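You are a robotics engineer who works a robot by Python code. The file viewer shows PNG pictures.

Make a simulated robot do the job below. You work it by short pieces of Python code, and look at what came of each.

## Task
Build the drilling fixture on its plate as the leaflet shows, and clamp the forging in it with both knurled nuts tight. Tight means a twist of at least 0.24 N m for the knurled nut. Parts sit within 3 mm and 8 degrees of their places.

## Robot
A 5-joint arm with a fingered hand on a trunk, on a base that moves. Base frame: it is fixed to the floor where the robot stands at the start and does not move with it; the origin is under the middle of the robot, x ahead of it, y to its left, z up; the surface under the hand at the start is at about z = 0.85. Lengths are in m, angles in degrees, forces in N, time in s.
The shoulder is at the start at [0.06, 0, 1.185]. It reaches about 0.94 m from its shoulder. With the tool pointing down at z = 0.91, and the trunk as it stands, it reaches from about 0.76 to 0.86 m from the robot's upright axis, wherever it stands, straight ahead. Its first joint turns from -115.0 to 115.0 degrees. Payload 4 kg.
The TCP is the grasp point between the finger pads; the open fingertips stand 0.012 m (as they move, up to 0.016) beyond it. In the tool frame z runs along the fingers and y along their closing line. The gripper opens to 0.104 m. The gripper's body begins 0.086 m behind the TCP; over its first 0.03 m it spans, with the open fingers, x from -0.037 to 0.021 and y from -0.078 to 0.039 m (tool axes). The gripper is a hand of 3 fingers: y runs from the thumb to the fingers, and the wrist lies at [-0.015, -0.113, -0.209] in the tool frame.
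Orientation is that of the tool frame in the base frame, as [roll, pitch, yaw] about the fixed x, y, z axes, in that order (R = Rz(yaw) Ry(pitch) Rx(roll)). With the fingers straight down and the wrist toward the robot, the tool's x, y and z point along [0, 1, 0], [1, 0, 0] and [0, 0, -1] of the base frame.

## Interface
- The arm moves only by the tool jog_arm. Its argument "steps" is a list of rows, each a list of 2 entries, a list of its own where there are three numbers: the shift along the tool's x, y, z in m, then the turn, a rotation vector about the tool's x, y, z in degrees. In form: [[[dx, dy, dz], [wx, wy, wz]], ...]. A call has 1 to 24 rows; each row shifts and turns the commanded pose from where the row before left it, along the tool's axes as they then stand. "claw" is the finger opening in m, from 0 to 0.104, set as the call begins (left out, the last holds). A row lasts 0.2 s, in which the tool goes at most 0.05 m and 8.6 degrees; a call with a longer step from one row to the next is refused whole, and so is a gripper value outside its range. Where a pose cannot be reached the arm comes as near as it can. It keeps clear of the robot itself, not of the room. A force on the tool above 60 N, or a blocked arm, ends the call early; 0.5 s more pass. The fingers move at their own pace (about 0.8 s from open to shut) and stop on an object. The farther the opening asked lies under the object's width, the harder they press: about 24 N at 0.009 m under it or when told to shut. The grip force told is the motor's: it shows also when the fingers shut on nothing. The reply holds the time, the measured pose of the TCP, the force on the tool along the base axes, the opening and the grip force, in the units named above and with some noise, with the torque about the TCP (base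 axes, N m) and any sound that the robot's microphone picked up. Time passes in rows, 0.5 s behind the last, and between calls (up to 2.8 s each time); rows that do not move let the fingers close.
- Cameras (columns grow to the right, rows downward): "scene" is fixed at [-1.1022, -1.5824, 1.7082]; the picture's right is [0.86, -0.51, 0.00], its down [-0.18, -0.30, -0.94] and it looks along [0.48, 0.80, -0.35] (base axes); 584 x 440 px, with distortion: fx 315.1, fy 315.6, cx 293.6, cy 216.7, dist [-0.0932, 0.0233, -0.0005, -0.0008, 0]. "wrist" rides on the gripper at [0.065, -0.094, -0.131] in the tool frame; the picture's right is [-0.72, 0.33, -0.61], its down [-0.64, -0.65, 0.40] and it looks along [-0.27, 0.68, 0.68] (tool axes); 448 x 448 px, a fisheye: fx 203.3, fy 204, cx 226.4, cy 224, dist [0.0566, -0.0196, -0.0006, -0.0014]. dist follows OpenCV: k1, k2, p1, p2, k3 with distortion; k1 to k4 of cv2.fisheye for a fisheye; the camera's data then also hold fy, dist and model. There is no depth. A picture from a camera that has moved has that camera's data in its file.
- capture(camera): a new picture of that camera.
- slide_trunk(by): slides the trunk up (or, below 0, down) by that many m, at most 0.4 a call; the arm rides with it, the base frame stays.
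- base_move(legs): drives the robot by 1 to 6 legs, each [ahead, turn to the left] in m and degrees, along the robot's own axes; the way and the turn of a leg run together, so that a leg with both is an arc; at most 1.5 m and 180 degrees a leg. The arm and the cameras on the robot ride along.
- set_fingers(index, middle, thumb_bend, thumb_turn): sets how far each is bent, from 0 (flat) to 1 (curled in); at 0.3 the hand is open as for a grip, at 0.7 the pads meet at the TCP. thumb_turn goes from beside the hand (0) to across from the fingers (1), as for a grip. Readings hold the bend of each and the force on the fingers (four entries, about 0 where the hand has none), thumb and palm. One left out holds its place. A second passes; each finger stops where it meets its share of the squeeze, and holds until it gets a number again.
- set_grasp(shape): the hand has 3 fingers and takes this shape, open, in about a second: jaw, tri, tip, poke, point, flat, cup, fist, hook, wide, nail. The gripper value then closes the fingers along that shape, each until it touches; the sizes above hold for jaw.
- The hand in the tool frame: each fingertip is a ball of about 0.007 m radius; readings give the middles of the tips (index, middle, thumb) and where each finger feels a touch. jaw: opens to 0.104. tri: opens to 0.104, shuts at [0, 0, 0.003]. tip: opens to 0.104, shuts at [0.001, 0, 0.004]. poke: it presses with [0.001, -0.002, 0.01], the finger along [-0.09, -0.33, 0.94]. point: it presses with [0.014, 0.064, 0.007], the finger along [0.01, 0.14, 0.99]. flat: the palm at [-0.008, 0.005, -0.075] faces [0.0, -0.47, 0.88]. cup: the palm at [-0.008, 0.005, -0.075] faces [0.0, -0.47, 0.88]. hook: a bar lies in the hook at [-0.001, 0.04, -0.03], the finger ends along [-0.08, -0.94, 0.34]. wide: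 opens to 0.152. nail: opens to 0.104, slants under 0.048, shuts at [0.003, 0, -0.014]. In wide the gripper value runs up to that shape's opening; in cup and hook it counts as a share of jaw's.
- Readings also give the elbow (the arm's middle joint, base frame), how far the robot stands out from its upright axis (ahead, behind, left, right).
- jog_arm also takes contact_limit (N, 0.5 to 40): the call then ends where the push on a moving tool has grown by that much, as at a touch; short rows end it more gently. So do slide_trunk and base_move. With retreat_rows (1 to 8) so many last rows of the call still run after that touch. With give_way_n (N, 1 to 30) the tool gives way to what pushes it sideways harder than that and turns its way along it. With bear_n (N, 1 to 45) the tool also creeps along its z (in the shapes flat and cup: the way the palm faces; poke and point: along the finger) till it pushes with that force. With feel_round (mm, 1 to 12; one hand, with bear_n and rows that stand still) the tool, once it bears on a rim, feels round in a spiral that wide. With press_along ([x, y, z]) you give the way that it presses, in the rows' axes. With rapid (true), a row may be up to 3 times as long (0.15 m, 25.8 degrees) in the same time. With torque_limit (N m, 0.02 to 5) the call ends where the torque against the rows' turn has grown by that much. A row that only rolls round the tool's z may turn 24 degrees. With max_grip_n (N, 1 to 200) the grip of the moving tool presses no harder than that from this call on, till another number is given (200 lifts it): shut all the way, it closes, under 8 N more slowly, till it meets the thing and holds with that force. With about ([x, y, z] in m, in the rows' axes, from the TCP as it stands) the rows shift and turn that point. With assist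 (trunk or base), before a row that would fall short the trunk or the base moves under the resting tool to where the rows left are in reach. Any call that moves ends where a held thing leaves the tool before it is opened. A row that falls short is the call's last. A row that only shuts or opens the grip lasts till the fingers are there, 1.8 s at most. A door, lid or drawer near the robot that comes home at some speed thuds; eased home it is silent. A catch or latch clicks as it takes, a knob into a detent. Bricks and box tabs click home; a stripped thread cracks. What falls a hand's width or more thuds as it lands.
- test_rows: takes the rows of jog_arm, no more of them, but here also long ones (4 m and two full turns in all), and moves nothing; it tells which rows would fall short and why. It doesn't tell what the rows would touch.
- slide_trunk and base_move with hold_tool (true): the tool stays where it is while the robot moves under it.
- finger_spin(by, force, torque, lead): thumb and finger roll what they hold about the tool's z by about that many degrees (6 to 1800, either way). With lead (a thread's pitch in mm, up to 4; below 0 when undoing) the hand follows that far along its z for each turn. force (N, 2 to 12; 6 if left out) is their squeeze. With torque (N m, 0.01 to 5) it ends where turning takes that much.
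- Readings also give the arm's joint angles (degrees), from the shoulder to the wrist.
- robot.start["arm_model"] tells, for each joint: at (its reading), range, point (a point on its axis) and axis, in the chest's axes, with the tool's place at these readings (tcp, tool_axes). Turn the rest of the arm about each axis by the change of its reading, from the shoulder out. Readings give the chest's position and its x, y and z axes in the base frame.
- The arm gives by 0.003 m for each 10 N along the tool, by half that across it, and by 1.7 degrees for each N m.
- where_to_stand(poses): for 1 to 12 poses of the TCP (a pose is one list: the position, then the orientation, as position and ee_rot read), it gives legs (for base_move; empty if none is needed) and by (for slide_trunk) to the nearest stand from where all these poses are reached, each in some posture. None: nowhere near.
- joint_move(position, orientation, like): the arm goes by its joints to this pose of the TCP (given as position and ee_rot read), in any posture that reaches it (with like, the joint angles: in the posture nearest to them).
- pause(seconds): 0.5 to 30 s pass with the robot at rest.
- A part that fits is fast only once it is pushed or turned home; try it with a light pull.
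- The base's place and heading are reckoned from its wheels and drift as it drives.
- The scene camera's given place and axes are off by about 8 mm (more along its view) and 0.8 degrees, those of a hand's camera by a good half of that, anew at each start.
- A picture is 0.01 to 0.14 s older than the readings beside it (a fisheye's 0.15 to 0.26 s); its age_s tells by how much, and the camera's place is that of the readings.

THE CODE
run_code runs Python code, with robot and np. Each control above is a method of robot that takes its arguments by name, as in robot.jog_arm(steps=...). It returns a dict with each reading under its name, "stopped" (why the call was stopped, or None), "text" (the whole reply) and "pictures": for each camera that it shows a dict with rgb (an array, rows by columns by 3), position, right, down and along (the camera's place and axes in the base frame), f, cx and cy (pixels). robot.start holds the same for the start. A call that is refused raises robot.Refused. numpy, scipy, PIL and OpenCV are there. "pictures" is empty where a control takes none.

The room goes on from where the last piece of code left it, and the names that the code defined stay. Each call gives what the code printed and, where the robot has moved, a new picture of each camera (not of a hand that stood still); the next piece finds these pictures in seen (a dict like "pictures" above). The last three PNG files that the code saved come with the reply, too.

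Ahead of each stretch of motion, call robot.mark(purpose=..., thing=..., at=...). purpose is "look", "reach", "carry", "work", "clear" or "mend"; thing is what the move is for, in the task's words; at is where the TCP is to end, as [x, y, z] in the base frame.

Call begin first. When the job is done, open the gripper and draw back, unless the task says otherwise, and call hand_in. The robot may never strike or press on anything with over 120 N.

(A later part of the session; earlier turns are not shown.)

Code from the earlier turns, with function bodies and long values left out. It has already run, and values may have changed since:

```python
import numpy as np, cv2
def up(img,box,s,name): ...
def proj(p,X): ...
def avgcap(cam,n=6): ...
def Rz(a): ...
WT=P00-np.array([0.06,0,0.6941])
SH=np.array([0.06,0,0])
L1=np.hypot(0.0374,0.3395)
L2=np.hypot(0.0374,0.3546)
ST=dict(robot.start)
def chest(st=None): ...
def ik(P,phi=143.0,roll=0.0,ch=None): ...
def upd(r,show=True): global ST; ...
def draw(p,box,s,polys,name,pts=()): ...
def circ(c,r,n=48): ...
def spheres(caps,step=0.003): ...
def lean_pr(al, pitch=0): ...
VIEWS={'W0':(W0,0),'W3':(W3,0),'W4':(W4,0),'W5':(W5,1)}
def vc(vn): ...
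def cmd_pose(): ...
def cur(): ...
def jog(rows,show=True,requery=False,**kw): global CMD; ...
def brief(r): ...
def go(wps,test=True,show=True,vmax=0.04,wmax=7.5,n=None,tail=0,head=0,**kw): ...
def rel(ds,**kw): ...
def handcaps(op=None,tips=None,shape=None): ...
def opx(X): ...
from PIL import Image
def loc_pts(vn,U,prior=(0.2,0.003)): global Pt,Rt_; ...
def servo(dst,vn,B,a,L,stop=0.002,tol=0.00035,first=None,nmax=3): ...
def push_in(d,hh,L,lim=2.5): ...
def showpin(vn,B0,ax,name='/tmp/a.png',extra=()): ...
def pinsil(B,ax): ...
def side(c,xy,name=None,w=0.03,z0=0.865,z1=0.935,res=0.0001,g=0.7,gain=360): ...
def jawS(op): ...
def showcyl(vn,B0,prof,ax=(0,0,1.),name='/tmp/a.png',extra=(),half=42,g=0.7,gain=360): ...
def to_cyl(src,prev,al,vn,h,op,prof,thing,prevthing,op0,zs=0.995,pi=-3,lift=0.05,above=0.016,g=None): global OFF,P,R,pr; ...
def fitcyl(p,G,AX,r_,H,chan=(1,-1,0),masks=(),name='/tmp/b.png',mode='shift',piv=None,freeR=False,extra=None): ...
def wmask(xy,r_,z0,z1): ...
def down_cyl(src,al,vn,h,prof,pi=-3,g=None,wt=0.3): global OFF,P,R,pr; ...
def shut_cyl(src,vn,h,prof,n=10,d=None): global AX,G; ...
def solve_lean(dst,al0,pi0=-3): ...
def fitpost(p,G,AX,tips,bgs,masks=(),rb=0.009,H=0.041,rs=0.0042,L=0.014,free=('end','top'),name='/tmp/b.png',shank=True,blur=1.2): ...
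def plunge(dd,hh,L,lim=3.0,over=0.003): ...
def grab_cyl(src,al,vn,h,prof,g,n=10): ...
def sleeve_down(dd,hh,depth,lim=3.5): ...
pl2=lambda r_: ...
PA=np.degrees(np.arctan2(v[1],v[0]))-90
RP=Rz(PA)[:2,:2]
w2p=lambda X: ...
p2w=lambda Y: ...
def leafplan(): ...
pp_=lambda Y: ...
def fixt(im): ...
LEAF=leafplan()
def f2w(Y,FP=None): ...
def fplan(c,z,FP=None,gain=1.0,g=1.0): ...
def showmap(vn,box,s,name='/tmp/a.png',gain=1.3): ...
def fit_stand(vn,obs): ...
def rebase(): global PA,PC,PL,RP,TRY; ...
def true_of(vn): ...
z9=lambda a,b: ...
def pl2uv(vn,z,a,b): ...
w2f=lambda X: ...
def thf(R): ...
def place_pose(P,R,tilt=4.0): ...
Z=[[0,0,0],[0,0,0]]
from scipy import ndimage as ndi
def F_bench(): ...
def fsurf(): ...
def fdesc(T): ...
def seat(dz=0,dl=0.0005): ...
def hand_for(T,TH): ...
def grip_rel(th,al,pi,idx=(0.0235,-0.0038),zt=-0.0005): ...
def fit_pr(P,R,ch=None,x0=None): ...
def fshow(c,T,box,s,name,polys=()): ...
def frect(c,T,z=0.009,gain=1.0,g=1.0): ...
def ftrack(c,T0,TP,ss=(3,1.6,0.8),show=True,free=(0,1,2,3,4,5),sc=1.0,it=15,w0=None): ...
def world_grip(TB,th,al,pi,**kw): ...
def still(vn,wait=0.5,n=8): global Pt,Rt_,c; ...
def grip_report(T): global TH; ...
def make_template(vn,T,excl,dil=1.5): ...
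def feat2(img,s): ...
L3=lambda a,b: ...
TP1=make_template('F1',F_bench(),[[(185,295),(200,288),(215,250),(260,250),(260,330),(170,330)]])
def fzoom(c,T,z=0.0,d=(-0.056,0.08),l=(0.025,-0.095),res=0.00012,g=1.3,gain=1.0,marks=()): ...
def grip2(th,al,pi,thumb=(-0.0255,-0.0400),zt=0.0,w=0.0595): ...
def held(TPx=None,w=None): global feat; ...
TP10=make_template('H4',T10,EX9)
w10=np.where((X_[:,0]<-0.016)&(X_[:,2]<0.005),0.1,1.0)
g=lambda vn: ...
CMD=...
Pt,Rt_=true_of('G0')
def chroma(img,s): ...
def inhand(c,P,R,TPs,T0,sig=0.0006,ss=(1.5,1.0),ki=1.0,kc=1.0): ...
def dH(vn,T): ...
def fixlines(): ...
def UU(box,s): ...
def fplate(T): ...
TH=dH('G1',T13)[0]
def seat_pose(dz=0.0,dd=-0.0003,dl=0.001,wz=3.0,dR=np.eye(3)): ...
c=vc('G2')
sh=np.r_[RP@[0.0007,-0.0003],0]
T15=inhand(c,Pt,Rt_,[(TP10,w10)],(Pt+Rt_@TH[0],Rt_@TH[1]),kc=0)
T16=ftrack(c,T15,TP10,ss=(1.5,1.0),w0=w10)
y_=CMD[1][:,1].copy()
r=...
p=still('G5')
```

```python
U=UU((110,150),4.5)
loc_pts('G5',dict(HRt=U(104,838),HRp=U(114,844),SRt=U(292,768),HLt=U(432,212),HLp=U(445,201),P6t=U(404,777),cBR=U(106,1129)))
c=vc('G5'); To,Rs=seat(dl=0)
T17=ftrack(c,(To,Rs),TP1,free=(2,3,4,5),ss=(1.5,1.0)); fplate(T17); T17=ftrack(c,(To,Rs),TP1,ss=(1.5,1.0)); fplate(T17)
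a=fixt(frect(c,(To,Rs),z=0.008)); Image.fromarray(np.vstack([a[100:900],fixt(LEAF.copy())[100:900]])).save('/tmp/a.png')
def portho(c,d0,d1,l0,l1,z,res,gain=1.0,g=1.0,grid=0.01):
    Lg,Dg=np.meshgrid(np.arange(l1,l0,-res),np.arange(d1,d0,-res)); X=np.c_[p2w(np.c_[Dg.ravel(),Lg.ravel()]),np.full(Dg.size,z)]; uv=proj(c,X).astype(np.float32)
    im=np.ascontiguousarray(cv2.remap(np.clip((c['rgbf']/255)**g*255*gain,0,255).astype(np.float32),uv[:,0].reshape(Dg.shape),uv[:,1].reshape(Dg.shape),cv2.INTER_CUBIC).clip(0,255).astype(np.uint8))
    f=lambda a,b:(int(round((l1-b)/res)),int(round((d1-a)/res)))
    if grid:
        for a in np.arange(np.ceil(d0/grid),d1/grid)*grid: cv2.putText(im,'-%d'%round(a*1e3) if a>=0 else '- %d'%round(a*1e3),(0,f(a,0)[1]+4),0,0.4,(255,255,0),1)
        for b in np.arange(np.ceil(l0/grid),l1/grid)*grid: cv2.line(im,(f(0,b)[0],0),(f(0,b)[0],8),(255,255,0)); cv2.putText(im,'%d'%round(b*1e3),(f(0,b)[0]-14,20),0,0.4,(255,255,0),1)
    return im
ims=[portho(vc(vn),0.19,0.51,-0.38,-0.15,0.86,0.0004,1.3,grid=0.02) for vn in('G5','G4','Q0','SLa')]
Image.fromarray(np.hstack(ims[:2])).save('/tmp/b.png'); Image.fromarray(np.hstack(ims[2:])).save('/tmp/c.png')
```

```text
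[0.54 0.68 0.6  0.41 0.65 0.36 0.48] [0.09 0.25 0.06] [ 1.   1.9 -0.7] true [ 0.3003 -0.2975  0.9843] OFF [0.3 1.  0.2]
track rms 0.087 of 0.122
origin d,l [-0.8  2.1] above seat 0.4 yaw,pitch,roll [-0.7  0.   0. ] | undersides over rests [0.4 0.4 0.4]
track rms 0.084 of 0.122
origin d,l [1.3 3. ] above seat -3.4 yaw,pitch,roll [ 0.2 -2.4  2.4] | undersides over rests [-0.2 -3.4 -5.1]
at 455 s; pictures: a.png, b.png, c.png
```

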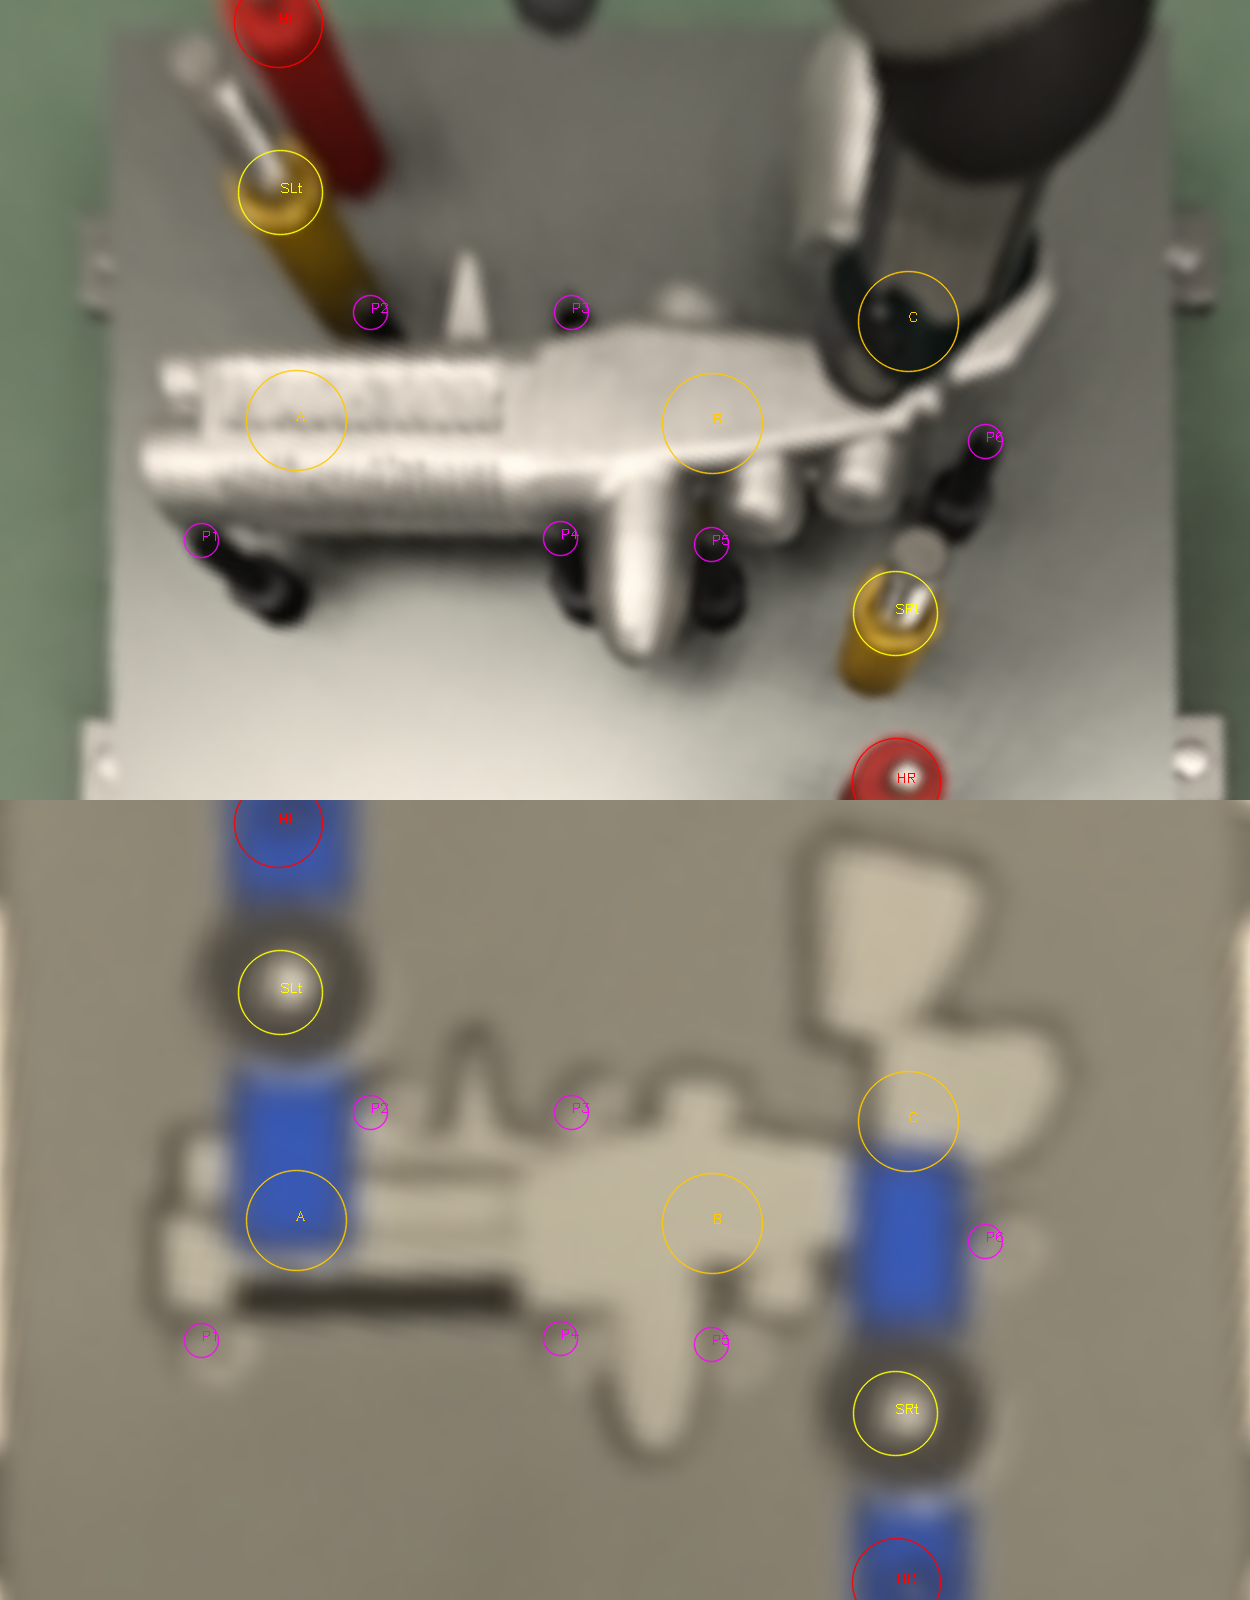

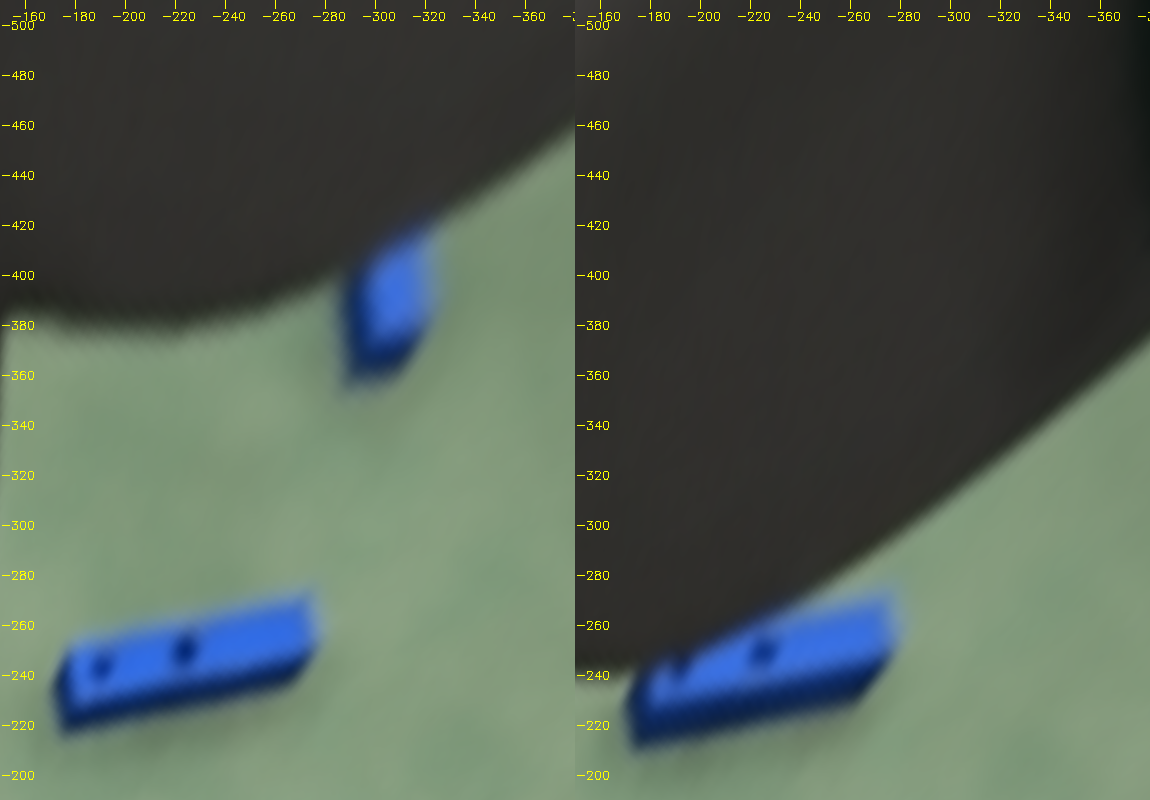

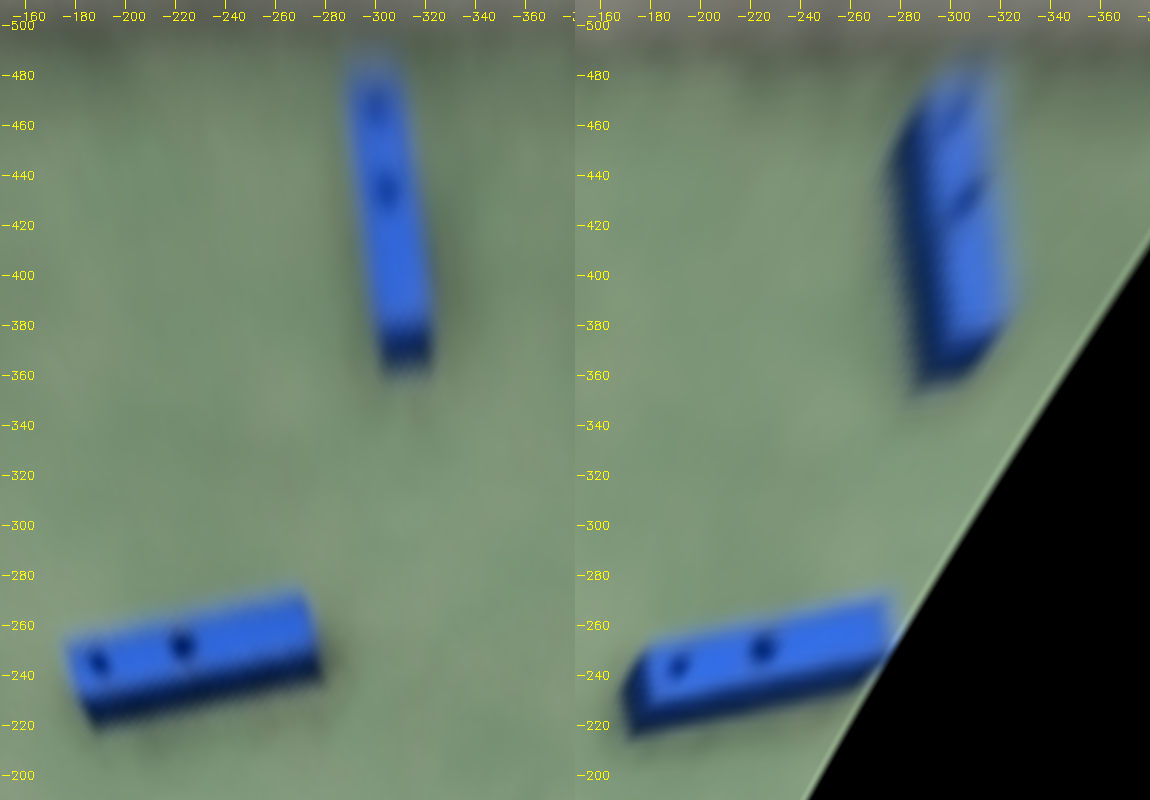

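```python
ims=[]
for vn in('Q0','G0','SLa','SRa'):
    ims.append(portho(vc(vn),0.34,0.58,-0.40,-0.05,0.85,0.0006,1.3,grid=0.02)); print(vn,w2p(vc(vn)['position']).round(3),vc(vn)['position'][2].round(3))
Image.fromarray(np.vstack([np.hstack(ims[:2]),np.hstack(ims[2:])])).save('/tmp/a.png')
ims=[portho(vc(vn),0.205,0.285,-0.29,-0.16,0.860,0.00022,1.5,grid=0.01) for vn in('G0','G1','G5','Q0')]
Image.fromarray(np.vstack([np.hstack(ims[:2]),np.hstack(ims[2:])])).save('/tmp/b.png')
s=avgcap('scene',6); q=dict(s); q['rgb']=np.clip((s['rgbf']/255)**0.7*290,0,255).astype(np.uint8)
bx,by,hd=ST['robot x, y, heading']; Bf=lambda X:np.array(X)@Rz(hd).T+[bx,by,0]
pl=[]
for z in(0.3,0.85,1.2): pl.append((Bf([[a,b,z] for a,b in((.1,.1),(.1,-.1),(-.1,-.1),(-.1,.1),(.1,.1))]),(255,0,0)))
draw(q,(250,140,450,440),3.6,pl,'/tmp/c.png'); print(L1,L2,WT,w2p([bx,by]),hd-PA)
```

```text
Q0 [-0.134 -0.359] 1.147
G0 [-0.104 -0.228] 1.113
SLa [-0.096  0.029] 1.087
SRa [-0.183 -0.082] 1.088
0.34155381713574806 0.3565668520768581 [0.0354 0.0151 0.2354] [-0.4784 -0.4396] 91.65687014538838
at 455 s; pictures: a.png, b.png, c.png
```

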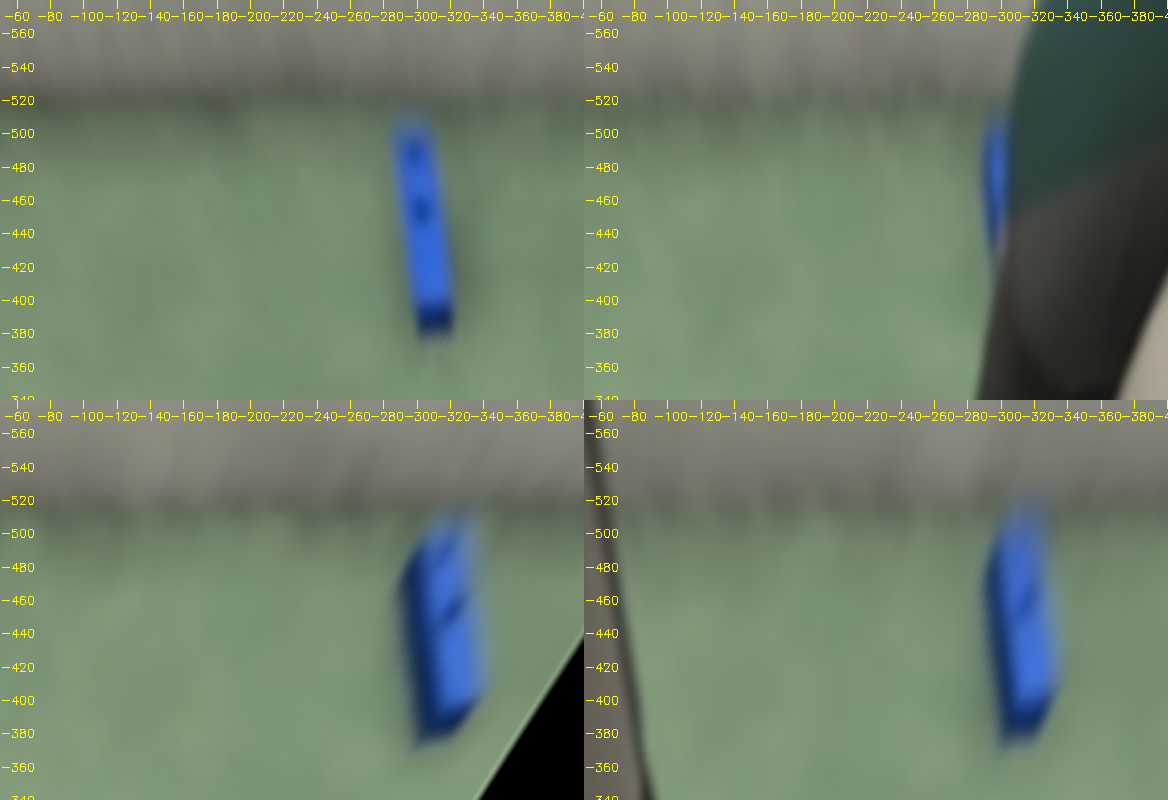

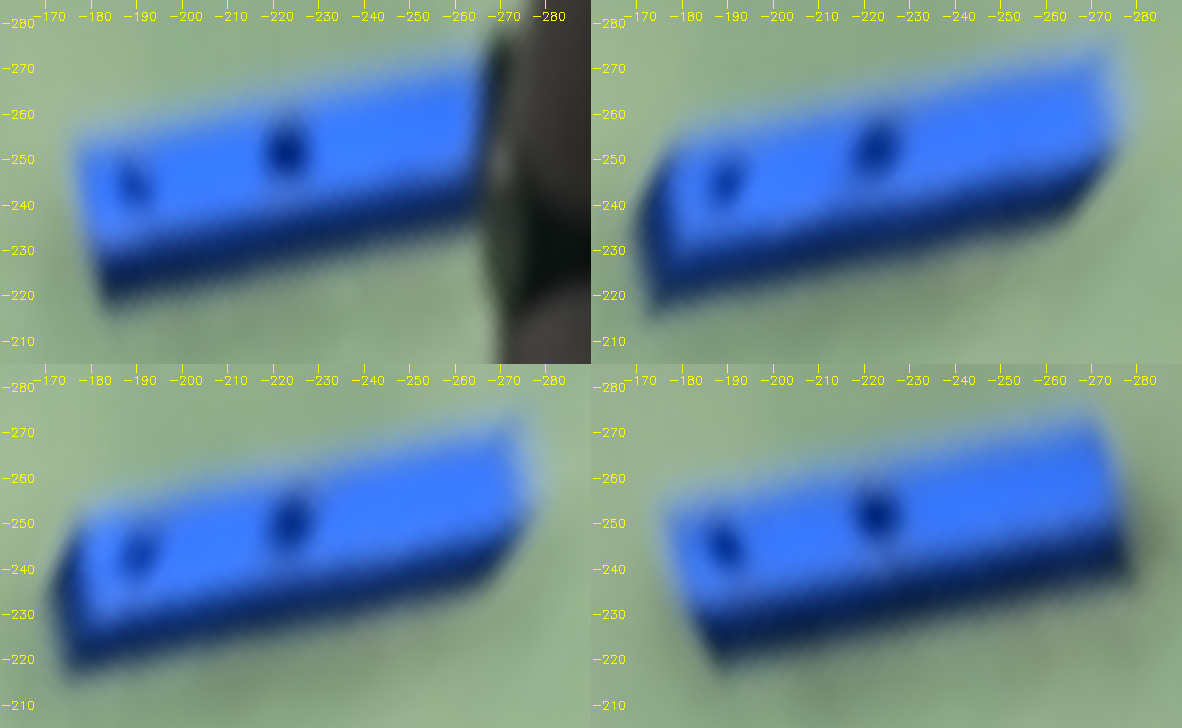

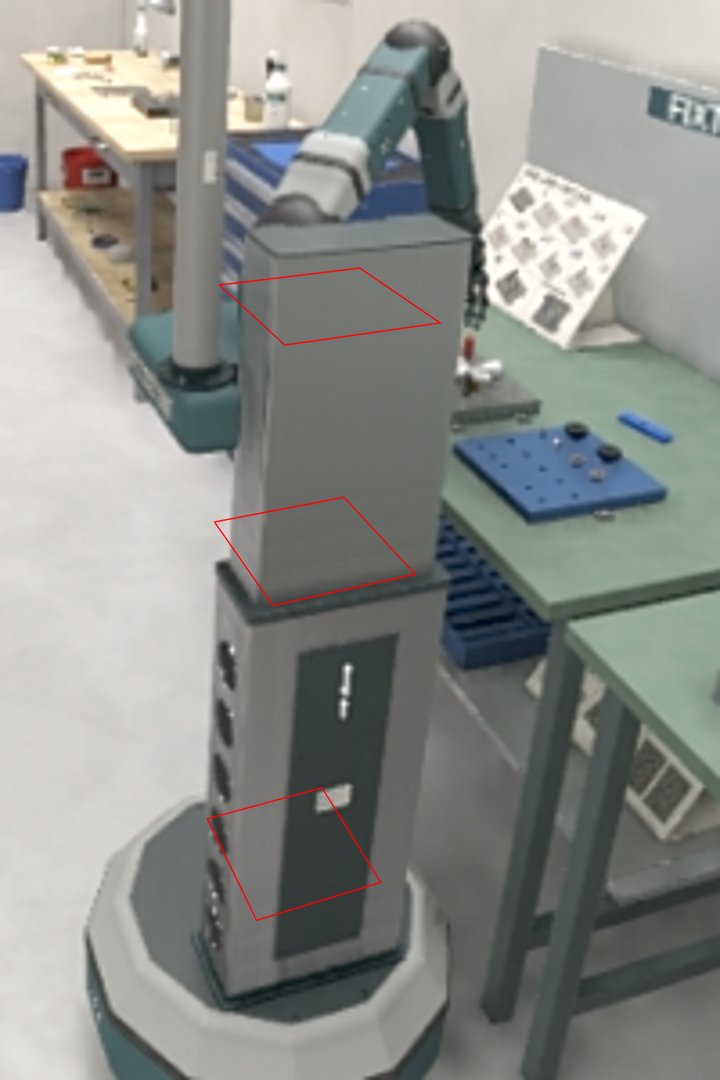

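```python
SD=dict(lh=0.045,lt=0.053,w=0.022,t=0.010,hh=0.0339,r1=0.0052,r2=0.0037)
def sbox(D):  # strap frame: origin at the top of the middle hole, x toward the heel, z up
    return np.array([[x,y,z] for z in(0,-D['t']) for x,y in((D['lh'],D['w']/2),(-D['lt'],D['w']/2),(-D['lt'],-D['w']/2),(D['lh'],-D['w']/2))])
def dense(P,n=8): return np.concatenate([np.linspace(a,b,n,endpoint=False) for a,b in zip(P,np.roll(P,-1,0))])
def cover(uv,box,ss=6):
    m=np.zeros(((box[3]-box[1])*ss,(box[2]-box[0])*ss),np.uint8); cv2.fillPoly(m,[(((uv+.5-box[:2])*ss-.5)*16).round().astype(np.int32)],255,cv2.LINE_AA,4)
    return cv2.resize(m.astype(np.float32)/255,(box[2]-box[0],box[3]-box[1]),interpolation=cv2.INTER_AREA)
FACES=[([0,1,5,4],[0,1,0]),([1,2,6,5],[-1,0,0]),([2,3,7,6],[0,-1,0]),([3,0,4,7],[1,0,0])]
def srender(c,T,D,box,sig,vis):
    V=T[0]+sbox(D)@T[1].T; top=cover(proj(c,dense(V[:4])),box); hs=[cover(proj(c,T[0]+circ(np.array([x,0,0.]),r_)@T[1].T),box) for x,r_ in((0,D['r1']),(D['hh'],D['r2']))]
    L=[top-hs[0]-hs[1]]+hs+[cover(proj(c,dense(V[FACES[i][0]])),box) for i in vis]
    return np.stack([cv2.GaussianBlur(a,(0,0),sig) for a in L],-1)
def handmask(c,vn,box,grow=0.003):
    P,R=true_of(vn); S=spheres(handcaps(tips=VIEWS[vn][0].get('tips'),op=0.05,shape='jaw')); X=P+S[:,:3]@R.T; uv=proj(c,X); rr=(S[:,3]+grow)/np.linalg.norm(X-c['position'],axis=1)*c['f']*1.1
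    m=np.ones((448,448),np.uint8)
    for u,r_ in zip(uv,rr): cv2.circle(m,(int(round(u[0])),int(round(u[1]))),int(round(r_)),0,-1)
    return m[box[1]:box[3],box[0]:box[2]]>0
def sprep(vn,T,D,pad=7,excl=(),auto=True):
    c=vc(vn); uv=proj(c,dense(T[0]+sbox(D)@T[1].T)); box=np.r_[np.floor(uv.min(0))-pad,np.ceil(uv.max(0))+pad].astype(int).clip(0,448)
    im=c['rgbf'][box[1]:box[3],box[0]:box[2]]; y=np.clip(im[...,2]-im[...,0],-14,None)
    m=np.zeros(y.shape,np.uint8); cv2.fillConvexPoly(m,cv2.convexHull((uv-box[:2]).round().astype(np.int32)),1); m=ndi.binary_dilation(m,iterations=pad-2)
    if auto: m&=~ndi.binary_dilation((im[...,2]-im[...,0]<6)&(im.mean(2)<62),iterations=2)
    for e in excl: q_=np.zeros(y.shape,np.uint8); cv2.fillPoly(q_,[(np.array(e)-box[:2]).round().astype(np.int32)],1); m&=q_==0
    cam=(c['position']-T[0])@T[1]; B=sbox(D); vis=[i for i,(ix,n) in enumerate(FACES) if np.dot(cam-B[ix[0]],n)>0]
    return dict(c=c,box=box,y=y,m=m,vis=vis)
def sres(o,T,D,sig,full=False):
    A=srender(o['c'],T,D,o['box'],sig,o['vis']); yy,xx=np.mgrid[:A.shape[0],:A.shape[1]]; A=np.dstack([A,A[...,0]*(xx/A.shape[1]-.5),A[...,0]*(yy/A.shape[0]-.5),np.ones(A.shape[:2])]); M=A[o['m']]
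    a=np.linalg.solve(M.T@M+1e-3*np.eye(M.shape[1]),M.T@o['y'][o['m']])
    return (A@a) if full else M@a-o['y'][o['m']]
def gn(f,x0,h,it=8,k=8.0):
    x=np.array(x0,float); h=np.array(h,float)
    for i in range(it):
        e=f(x); J=np.stack([(f(x+np.eye(len(x))[j]*h)-f(x-np.eye(len(x))[j]*h))/2 for j in range(len(x))],1); w=1/(1+(e/k)**2)**.5
        H=J.T@(J*w[:,None]); x=x-np.linalg.solve(H+1e-6*np.eye(len(x)),J.T@(w*e))*h
    return x,np.sqrt(np.mean(e**2)),np.sqrt(np.diag(np.linalg.inv(H+1e-6*np.eye(len(x)))))*h*np.sqrt(np.mean(w*e**2))*2
def splanar(d,l,a,z=0.860): return np.r_[p2w([d,l]),z],Rz(PA+a)
vs=('G0','G1','G5','Q0'); T0=splanar(0.251,-0.2232,102.3); os_=[sprep(v,T0,SD) for v in vs]; ks=['lh','lt','w','t','r1','r2']
def f(x):
    D=dict(SD,**dict(zip(ks,x[:6]))); return np.concatenate([sres(o,splanar(*x[8+2*i:10+2*i],x[7]),D,x[6]) for i,o in enumerate(os_)])
x,rms,sd=gn(f,[SD[k] for k in ks]+[0.8,102.3]+[0.251,-0.2232]*4,[.0003]*6+[.05,.3]+[.0003]*8); print(dict(zip(ks,(x[:6]*1e3).round(1))),x[6:8],(x[8:]*1e3).round(1),rms,(sd[:6]*1e3).round(2))
SD1=dict(SD,**dict(zip(ks,x[:6])))
out=[]
for i,o in enumerate(os_):
    a=sres(o,splanar(*x[8+2*i:10+2*i],x[7]),SD1,x[6],True); im=np.hstack([o['y']*o['m'],a,(o['y']-a)*3*o['m']+60]); out.append(cv2.resize(np.clip(im*1.5+20,0,255).astype(np.uint8),(900,280),interpolation=cv2.INTER_CUBIC))
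Image.fromarray(np.vstack(out)).save('/tmp/a.png')
```

```text
{'lh': np.float64(45.4), 'lt': np.float64(52.0), 'w': np.float64(21.2), 't': np.float64(10.3), 'r1': np.float64(5.1), 'r2': np.float64(4.6)} [  1.4399 101.9478] [ 251.3 -222.9  251.8 -223.1  249.7 -223.8  251.2 -223. ] 3.4543391861191863 [0.07 0.07 0.08 0.09 0.22 0.35]
at 455 s; pictures: a.png
```

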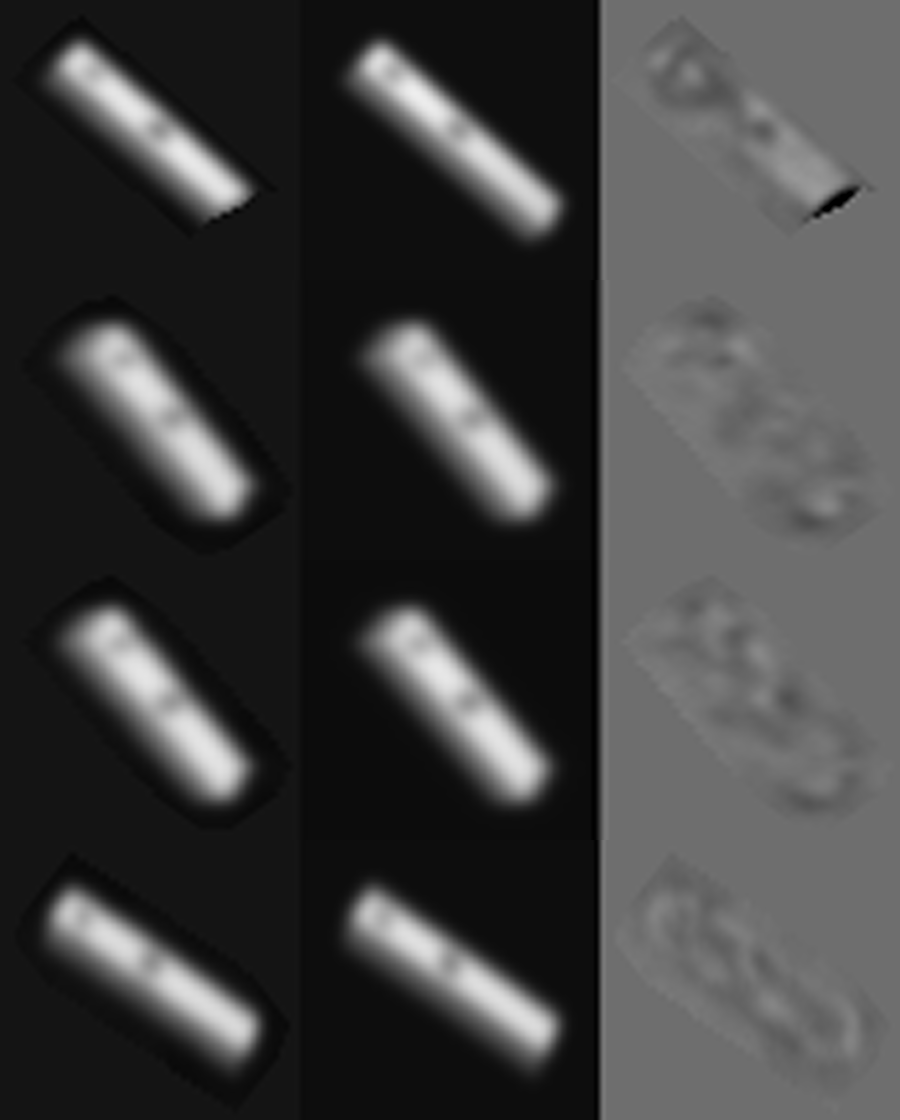

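```python
ST1=(0.2512,-0.2231,101.95)
vs=('Q0','SLa','SRa'); T0=splanar(0.432,-0.305,7.5); os_=[sprep(v,T0,SD1,auto=False) for v in vs]
def f(x):
    D=dict(SD1,lh=x[0],lt=x[1],r1=0.0052,r2=0.004); return np.concatenate([sres(o,splanar(*x[3+2*i:5+2*i],x[2]),D,1.4) for i,o in enumerate(os_)])
x,rms,sd=gn(f,[0.045,0.052,7.5]+[0.432,-0.305]*3,[.0004]*2+[.3]+[.0004]*6); print((x*1e3).round(1),rms,(sd*1e3).round(2))
ST2=(0.4325,-0.305,x[2]/1)
c0,C0=chest(); print('shoulder',w2p(c0+C0@SH),c0)
TIP=np.array([0.006,0.064,0.003])
def tip_pose(X,pi,ch=None,G_=None,al=0):
    pr=lean_pr(al,pi); P=np.array(X,float); G_=TIP if G_ is None else G_
    for i in range(4): q,R,ok=ik(P,*pr,ch=ch); P=X-R@G_
    return P,R,pr,q,ok
for dz in(0.15,0.2,0.25):
  for pi in(-15,-20,-25):
    ch=(c0-[0,0,dz],C0); P,R,pr,q,ok=tip_pose(np.r_[p2w(ST2[:2]),0.865],pi,ch); print(dz,pi,q.round(0),ok,'cam z',(P+R@[0.065,-0.094,-0.131])[2].round(3))
for dz in(0.15,0.2,0.25):
  for dd in(0.29,0.30,0.31):
    ch=(c0-[0,0,dz],C0); print(dz,dd,ik(np.r_[p2w([dd,-0.32]),0.862],143,0,ch)[::2])
```

```text
[  45.7   50.8 7062.5  434.1 -305.2  430.1 -306.3  431.1 -306.2] 1.2563702171913045 [ 0.13  0.17 43.89  0.18  0.06  0.16  0.09  0.24  0.15]
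shoulder [-0.475  -0.3817] [-0.2614 -0.5889  1.2847]
0.15 -15 [88. 86.  0. 26.  0. 16. -0.] True cam z 0.954
0.15 -20 [88. 83.  0. 36.  0.  5. -0.] True cam z 0.937
0.15 -25 [88. 82.  0. 40.  0. -5. -0.] True cam z 0.92
0.2 -15 [88. 78.  0. 33.  0. 17. -0.] True cam z 0.954
0.2 -20 [88. 76.  0. 41.  0.  6. -0.] True cam z 0.937
0.2 -25 [88. 75.  0. 46.  0. -3. -0.] True cam z 0.92
0.25 -15 [88. 73.  0. 35.  0. 20. -0.] True cam z 0.954
0.25 -20 [88. 70.  0. 44.  0.  9. -0.] True cam z 0.937
0.25 -25 [88. 69.  0. 49.  0. -1. -0.] True cam z 0.92
0.15 0.29 (array([88.0538, 69.0474,  0.    , 51.8197,  0.    , 22.1329,  0.    ]), True)
0.15 0.3 (array([88.0987, 71.5987,  0.    , 46.6747,  0.    , 24.7265,  0.    ]), True)
0.15 0.31 (array([88.1424, 74.6056,  0.    , 40.6405,  0.    , 27.7539,  0.    ]), True)
0.2 0.29 (array([88.0538, 63.9672,  0.    , 53.2193,  0.    , 25.8136,  0.    ]), True)
0.2 0.3 (array([88.0987, 66.4971,  0.    , 48.2442,  0.    , 28.2587,  0.    ]), True)
0.2 0.31 (array([88.1424, 69.4247,  0.    , 42.4894,  0.    , 31.0859,  0.    ]), True)
0.25 0.29 (array([88.0538, 59.8042,  0.    , 52.8013,  0.    , 30.3944,  0.    ]), True)
0.25 0.3 (array([88.0986, 62.4247,  0.    , 47.7771,  0.    , 32.7981,  0.    ]), True)
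0.25 0.31 (array([88.1424, 65.4566,  0.    , 41.9428,  0.    , 35.6006,  0.    ]), True)
at 455 s; pictures: none, as the robot has not moved
```

```python
robot.mark(purpose='reach',thing='strap',at=np.r_[p2w([0.21,-0.21]),0.90].tolist())
r=upd(robot.slide_trunk(by=-0.18,hold_tool=True),False); CMD=cmd_pose(); brief(r)
r=upd(robot.set_fingers(index=0.3,middle=0.3,thumb_bend=0.1,thumb_turn=0.0),False); brief(r); CMD=cmd_pose(); print(CMD[0],ST['joint angles'],ST['chest position'],ST['stands out'])
p=avgcap('wrist',4); up(p['rgb'],(0,0,448,448),2.2,'/tmp/a.png')
```

```text
clock: 458.1 | position: [0.299, -0.2989, 0.9852] | ft_force: [-0.2, 0.5, 0.2] | torque: [0.02, -0.03, 0.02] | grip_width: 0.0517 | finger_force: 0.1 | bend: [0.5, 0.5, 0.5, 1.0] | finger forces: [0.1, 0.1, 0.0, 0.0, 0.0, 0.0] | fingertips: [[0.006, 0.0331, 0.0038], [-0.0108, 0.0323, 0.004], [-0.0006, -0.0334, 0.0023]] | rot [-178.8, -0.8, 110.3] | cmd [ 0.2998 -0.2988  0.9832]
clock: 459.4 | position: [0.2999, -0.2978, 0.9842] | ft_force: [-0.7, 0.1, 0.9] | mean force: [-0.28, 0.14, 0.28] | torque: [0.04, 0.0, -0.02] | grip_width: 0.1133 | finger_force: 0.0 | bend: [0.36, 0.3, 0.18, 0.76] | finger forces: [0.0, 0.0, 0.1, 0.0, 0.1, 0.0] | fingertips: [[0.0065, 0.0509, 0.0052], [-0.0111, 0.0595, 0.0037], [0.0375, -0.0734, -0.0091]] | rot [-178.8, -0.8, 110.3] | cmd [ 0.2998 -0.2988  0.9832]
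[ 0.2994 -0.299   0.9837] [56.0, 27.1, 0.0, 102.3, 0.0, 14.9, 1.3] [-0.2609, -0.5896, 1.1062] [0.45, 0.286, 0.326, 0.56]
at 459 s; pictures: scene, wrist, a.png
```

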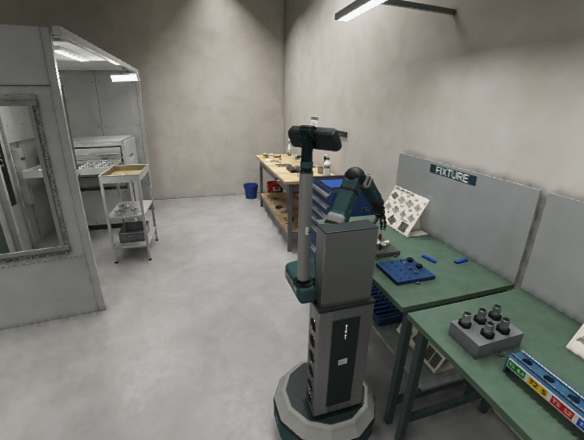

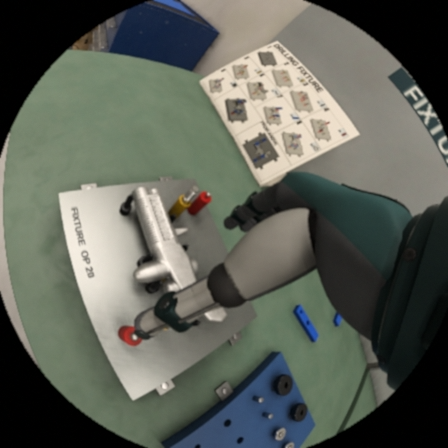

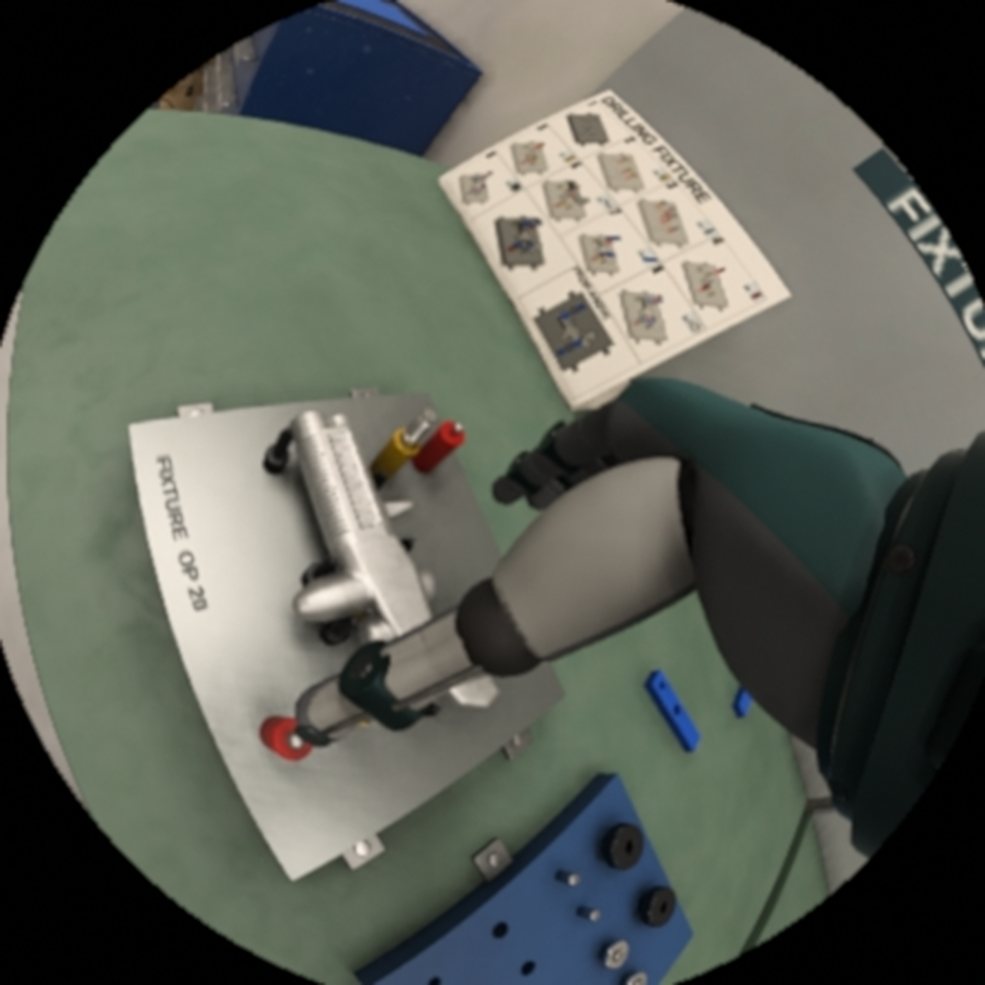

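```python
print(r['text'])
r=upd(robot.pause(seconds=1.0),False); brief(r)
```

```text
clock: 459.4
position: [0.2999, -0.2978, 0.9842]
ee_rot: [-178.8, -0.8, 110.3]
ft_force: [-0.7, 0.1, 0.9]
mean force: [-0.28, 0.14, 0.28]
torque: [0.04, 0.0, -0.02]
grip_width: 0.1133
finger_force: 0.0
shape: fingers
bend: [0.36, 0.3, 0.18, 0.76]
finger forces: [0.0, 0.0, 0.1, 0.0, 0.1, 0.0]
fingertips: [[0.0065, 0.0509, 0.0052], [-0.0111, 0.0595, 0.0037], [0.0375, -0.0734, -0.0091]]
joint angles: [56.0, 27.1, 0.0, 102.3, 0.0, 14.9, 1.3]
elbow: [-0.0744, -0.4624, 1.3916]
trunk travel left (down, up): [-0.618, 0.372]
robot x, y, heading: [-0.2657, -0.5857, 77.5]
stands out: [0.45, 0.286, 0.326, 0.56]
chest position: [-0.2609, -0.5896, 1.1062]
chest axes: [[0.2184, 0.9759, 0.0], [-0.9759, 0.2184, 0.0001], [0.0001, 0.0, 1.0]]
clock: 460.4 | position: [0.2999, -0.2978, 0.9842] | ft_force: [0.0, 0.6, -1.2] | mean force: [-0.05, 0.01, 0.18] | torque: [-0.01, -0.01, -0.02] | grip_width: 0.1328 | finger_force: 0.1 | bend: [0.3, 0.3, 0.01, 0.5] | finger forces: [0.0, 0.0, 0.0, 0.0, 0.0, 0.0] | fingertips: [[0.0055, 0.0582, 0.003], [-0.0111, 0.0595, 0.0037], [0.0713, -0.07, -0.0287]] | rot [-178.8, -0.8, 110.3] | cmd [ 0.2994 -0.299   0.9837]
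at 460 s; pictures: scene, wrist
```

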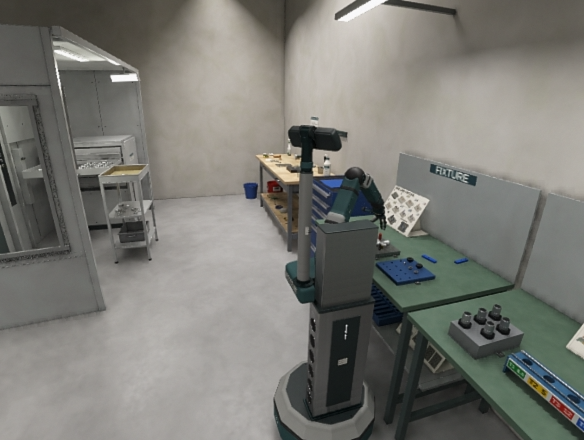

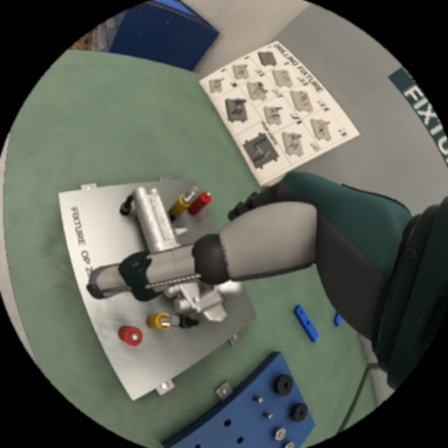

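```python
MID=np.array([-0.0111,0.0595,0.0037]); IDX=np.array([0.0058,0.0585,0.0035])
def s_pt(S,x,y): a=np.radians(S[2]); return np.array(S[:2])+[x*np.cos(a)-y*np.sin(a),x*np.sin(a)+y*np.cos(a)]
X0=s_pt(ST1,0.036,-0.0106-0.007-0.008); print(X0)
P,R,pr,q,ok=tip_pose(np.r_[p2w(X0),0.925],-3,G_=MID); print(P,q,ok)
P0=CMD[0]; pr0=np.array(cur()[2:])
robot.mark(purpose='reach',thing='strap',at=(P-[0,0,0.065]).tolist())
r=go([np.r_[P0[:2]+(P-P0)[:2]*0.65,0.975,(pr0+pr)/2],np.r_[P,pr]],tail=1)
p=still('K0',wait=0.5); print(ST['bend'],ST['fingertips']); up(p['rgb'],(0,0,448,448),2.2,'/tmp/a.png')
```

```text
[ 0.2688 -0.1826]
[ 0.4619 -0.5087  0.9256] [76.7957 47.8032  0.     78.1331  0.     14.0583 -0.0011] True
clock: 463.4 | position: [0.4599, -0.5107, 0.925] | ft_force: [-0.4, -0.6, 0.3] | torque: [-0.01, -0.02, -0.02] | grip_width: 0.1536 | finger_force: 0.0 | bend: [0.3, 0.3, 0.16, 0.0] | finger forces: [0.0, 0.0, 0.1, 0.0, 0.0, 0.0] | fingertips: [[0.0055, 0.0582, 0.003], [-0.0111, 0.0595, 0.0037], [0.1084, -0.0409, -0.0865]] | rot [177.1, 0.2, 90.5] | cmd [ 0.4607 -0.5105  0.9256]
K0 [ 0.4609 -0.5093  0.9252] cmd [ 0.4607 -0.5105  0.9256] F [-0.07, 0.04, 0.43] tq [-0.05, 0.02, 0.0]
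[0.3, 0.3, 0.15, 0.0] [[0.0055, 0.0582, 0.003], [-0.0111, 0.0595, 0.0037], [0.1084, -0.0409, -0.0865]]
at 464 s; pictures: scene, wrist, a.png
```

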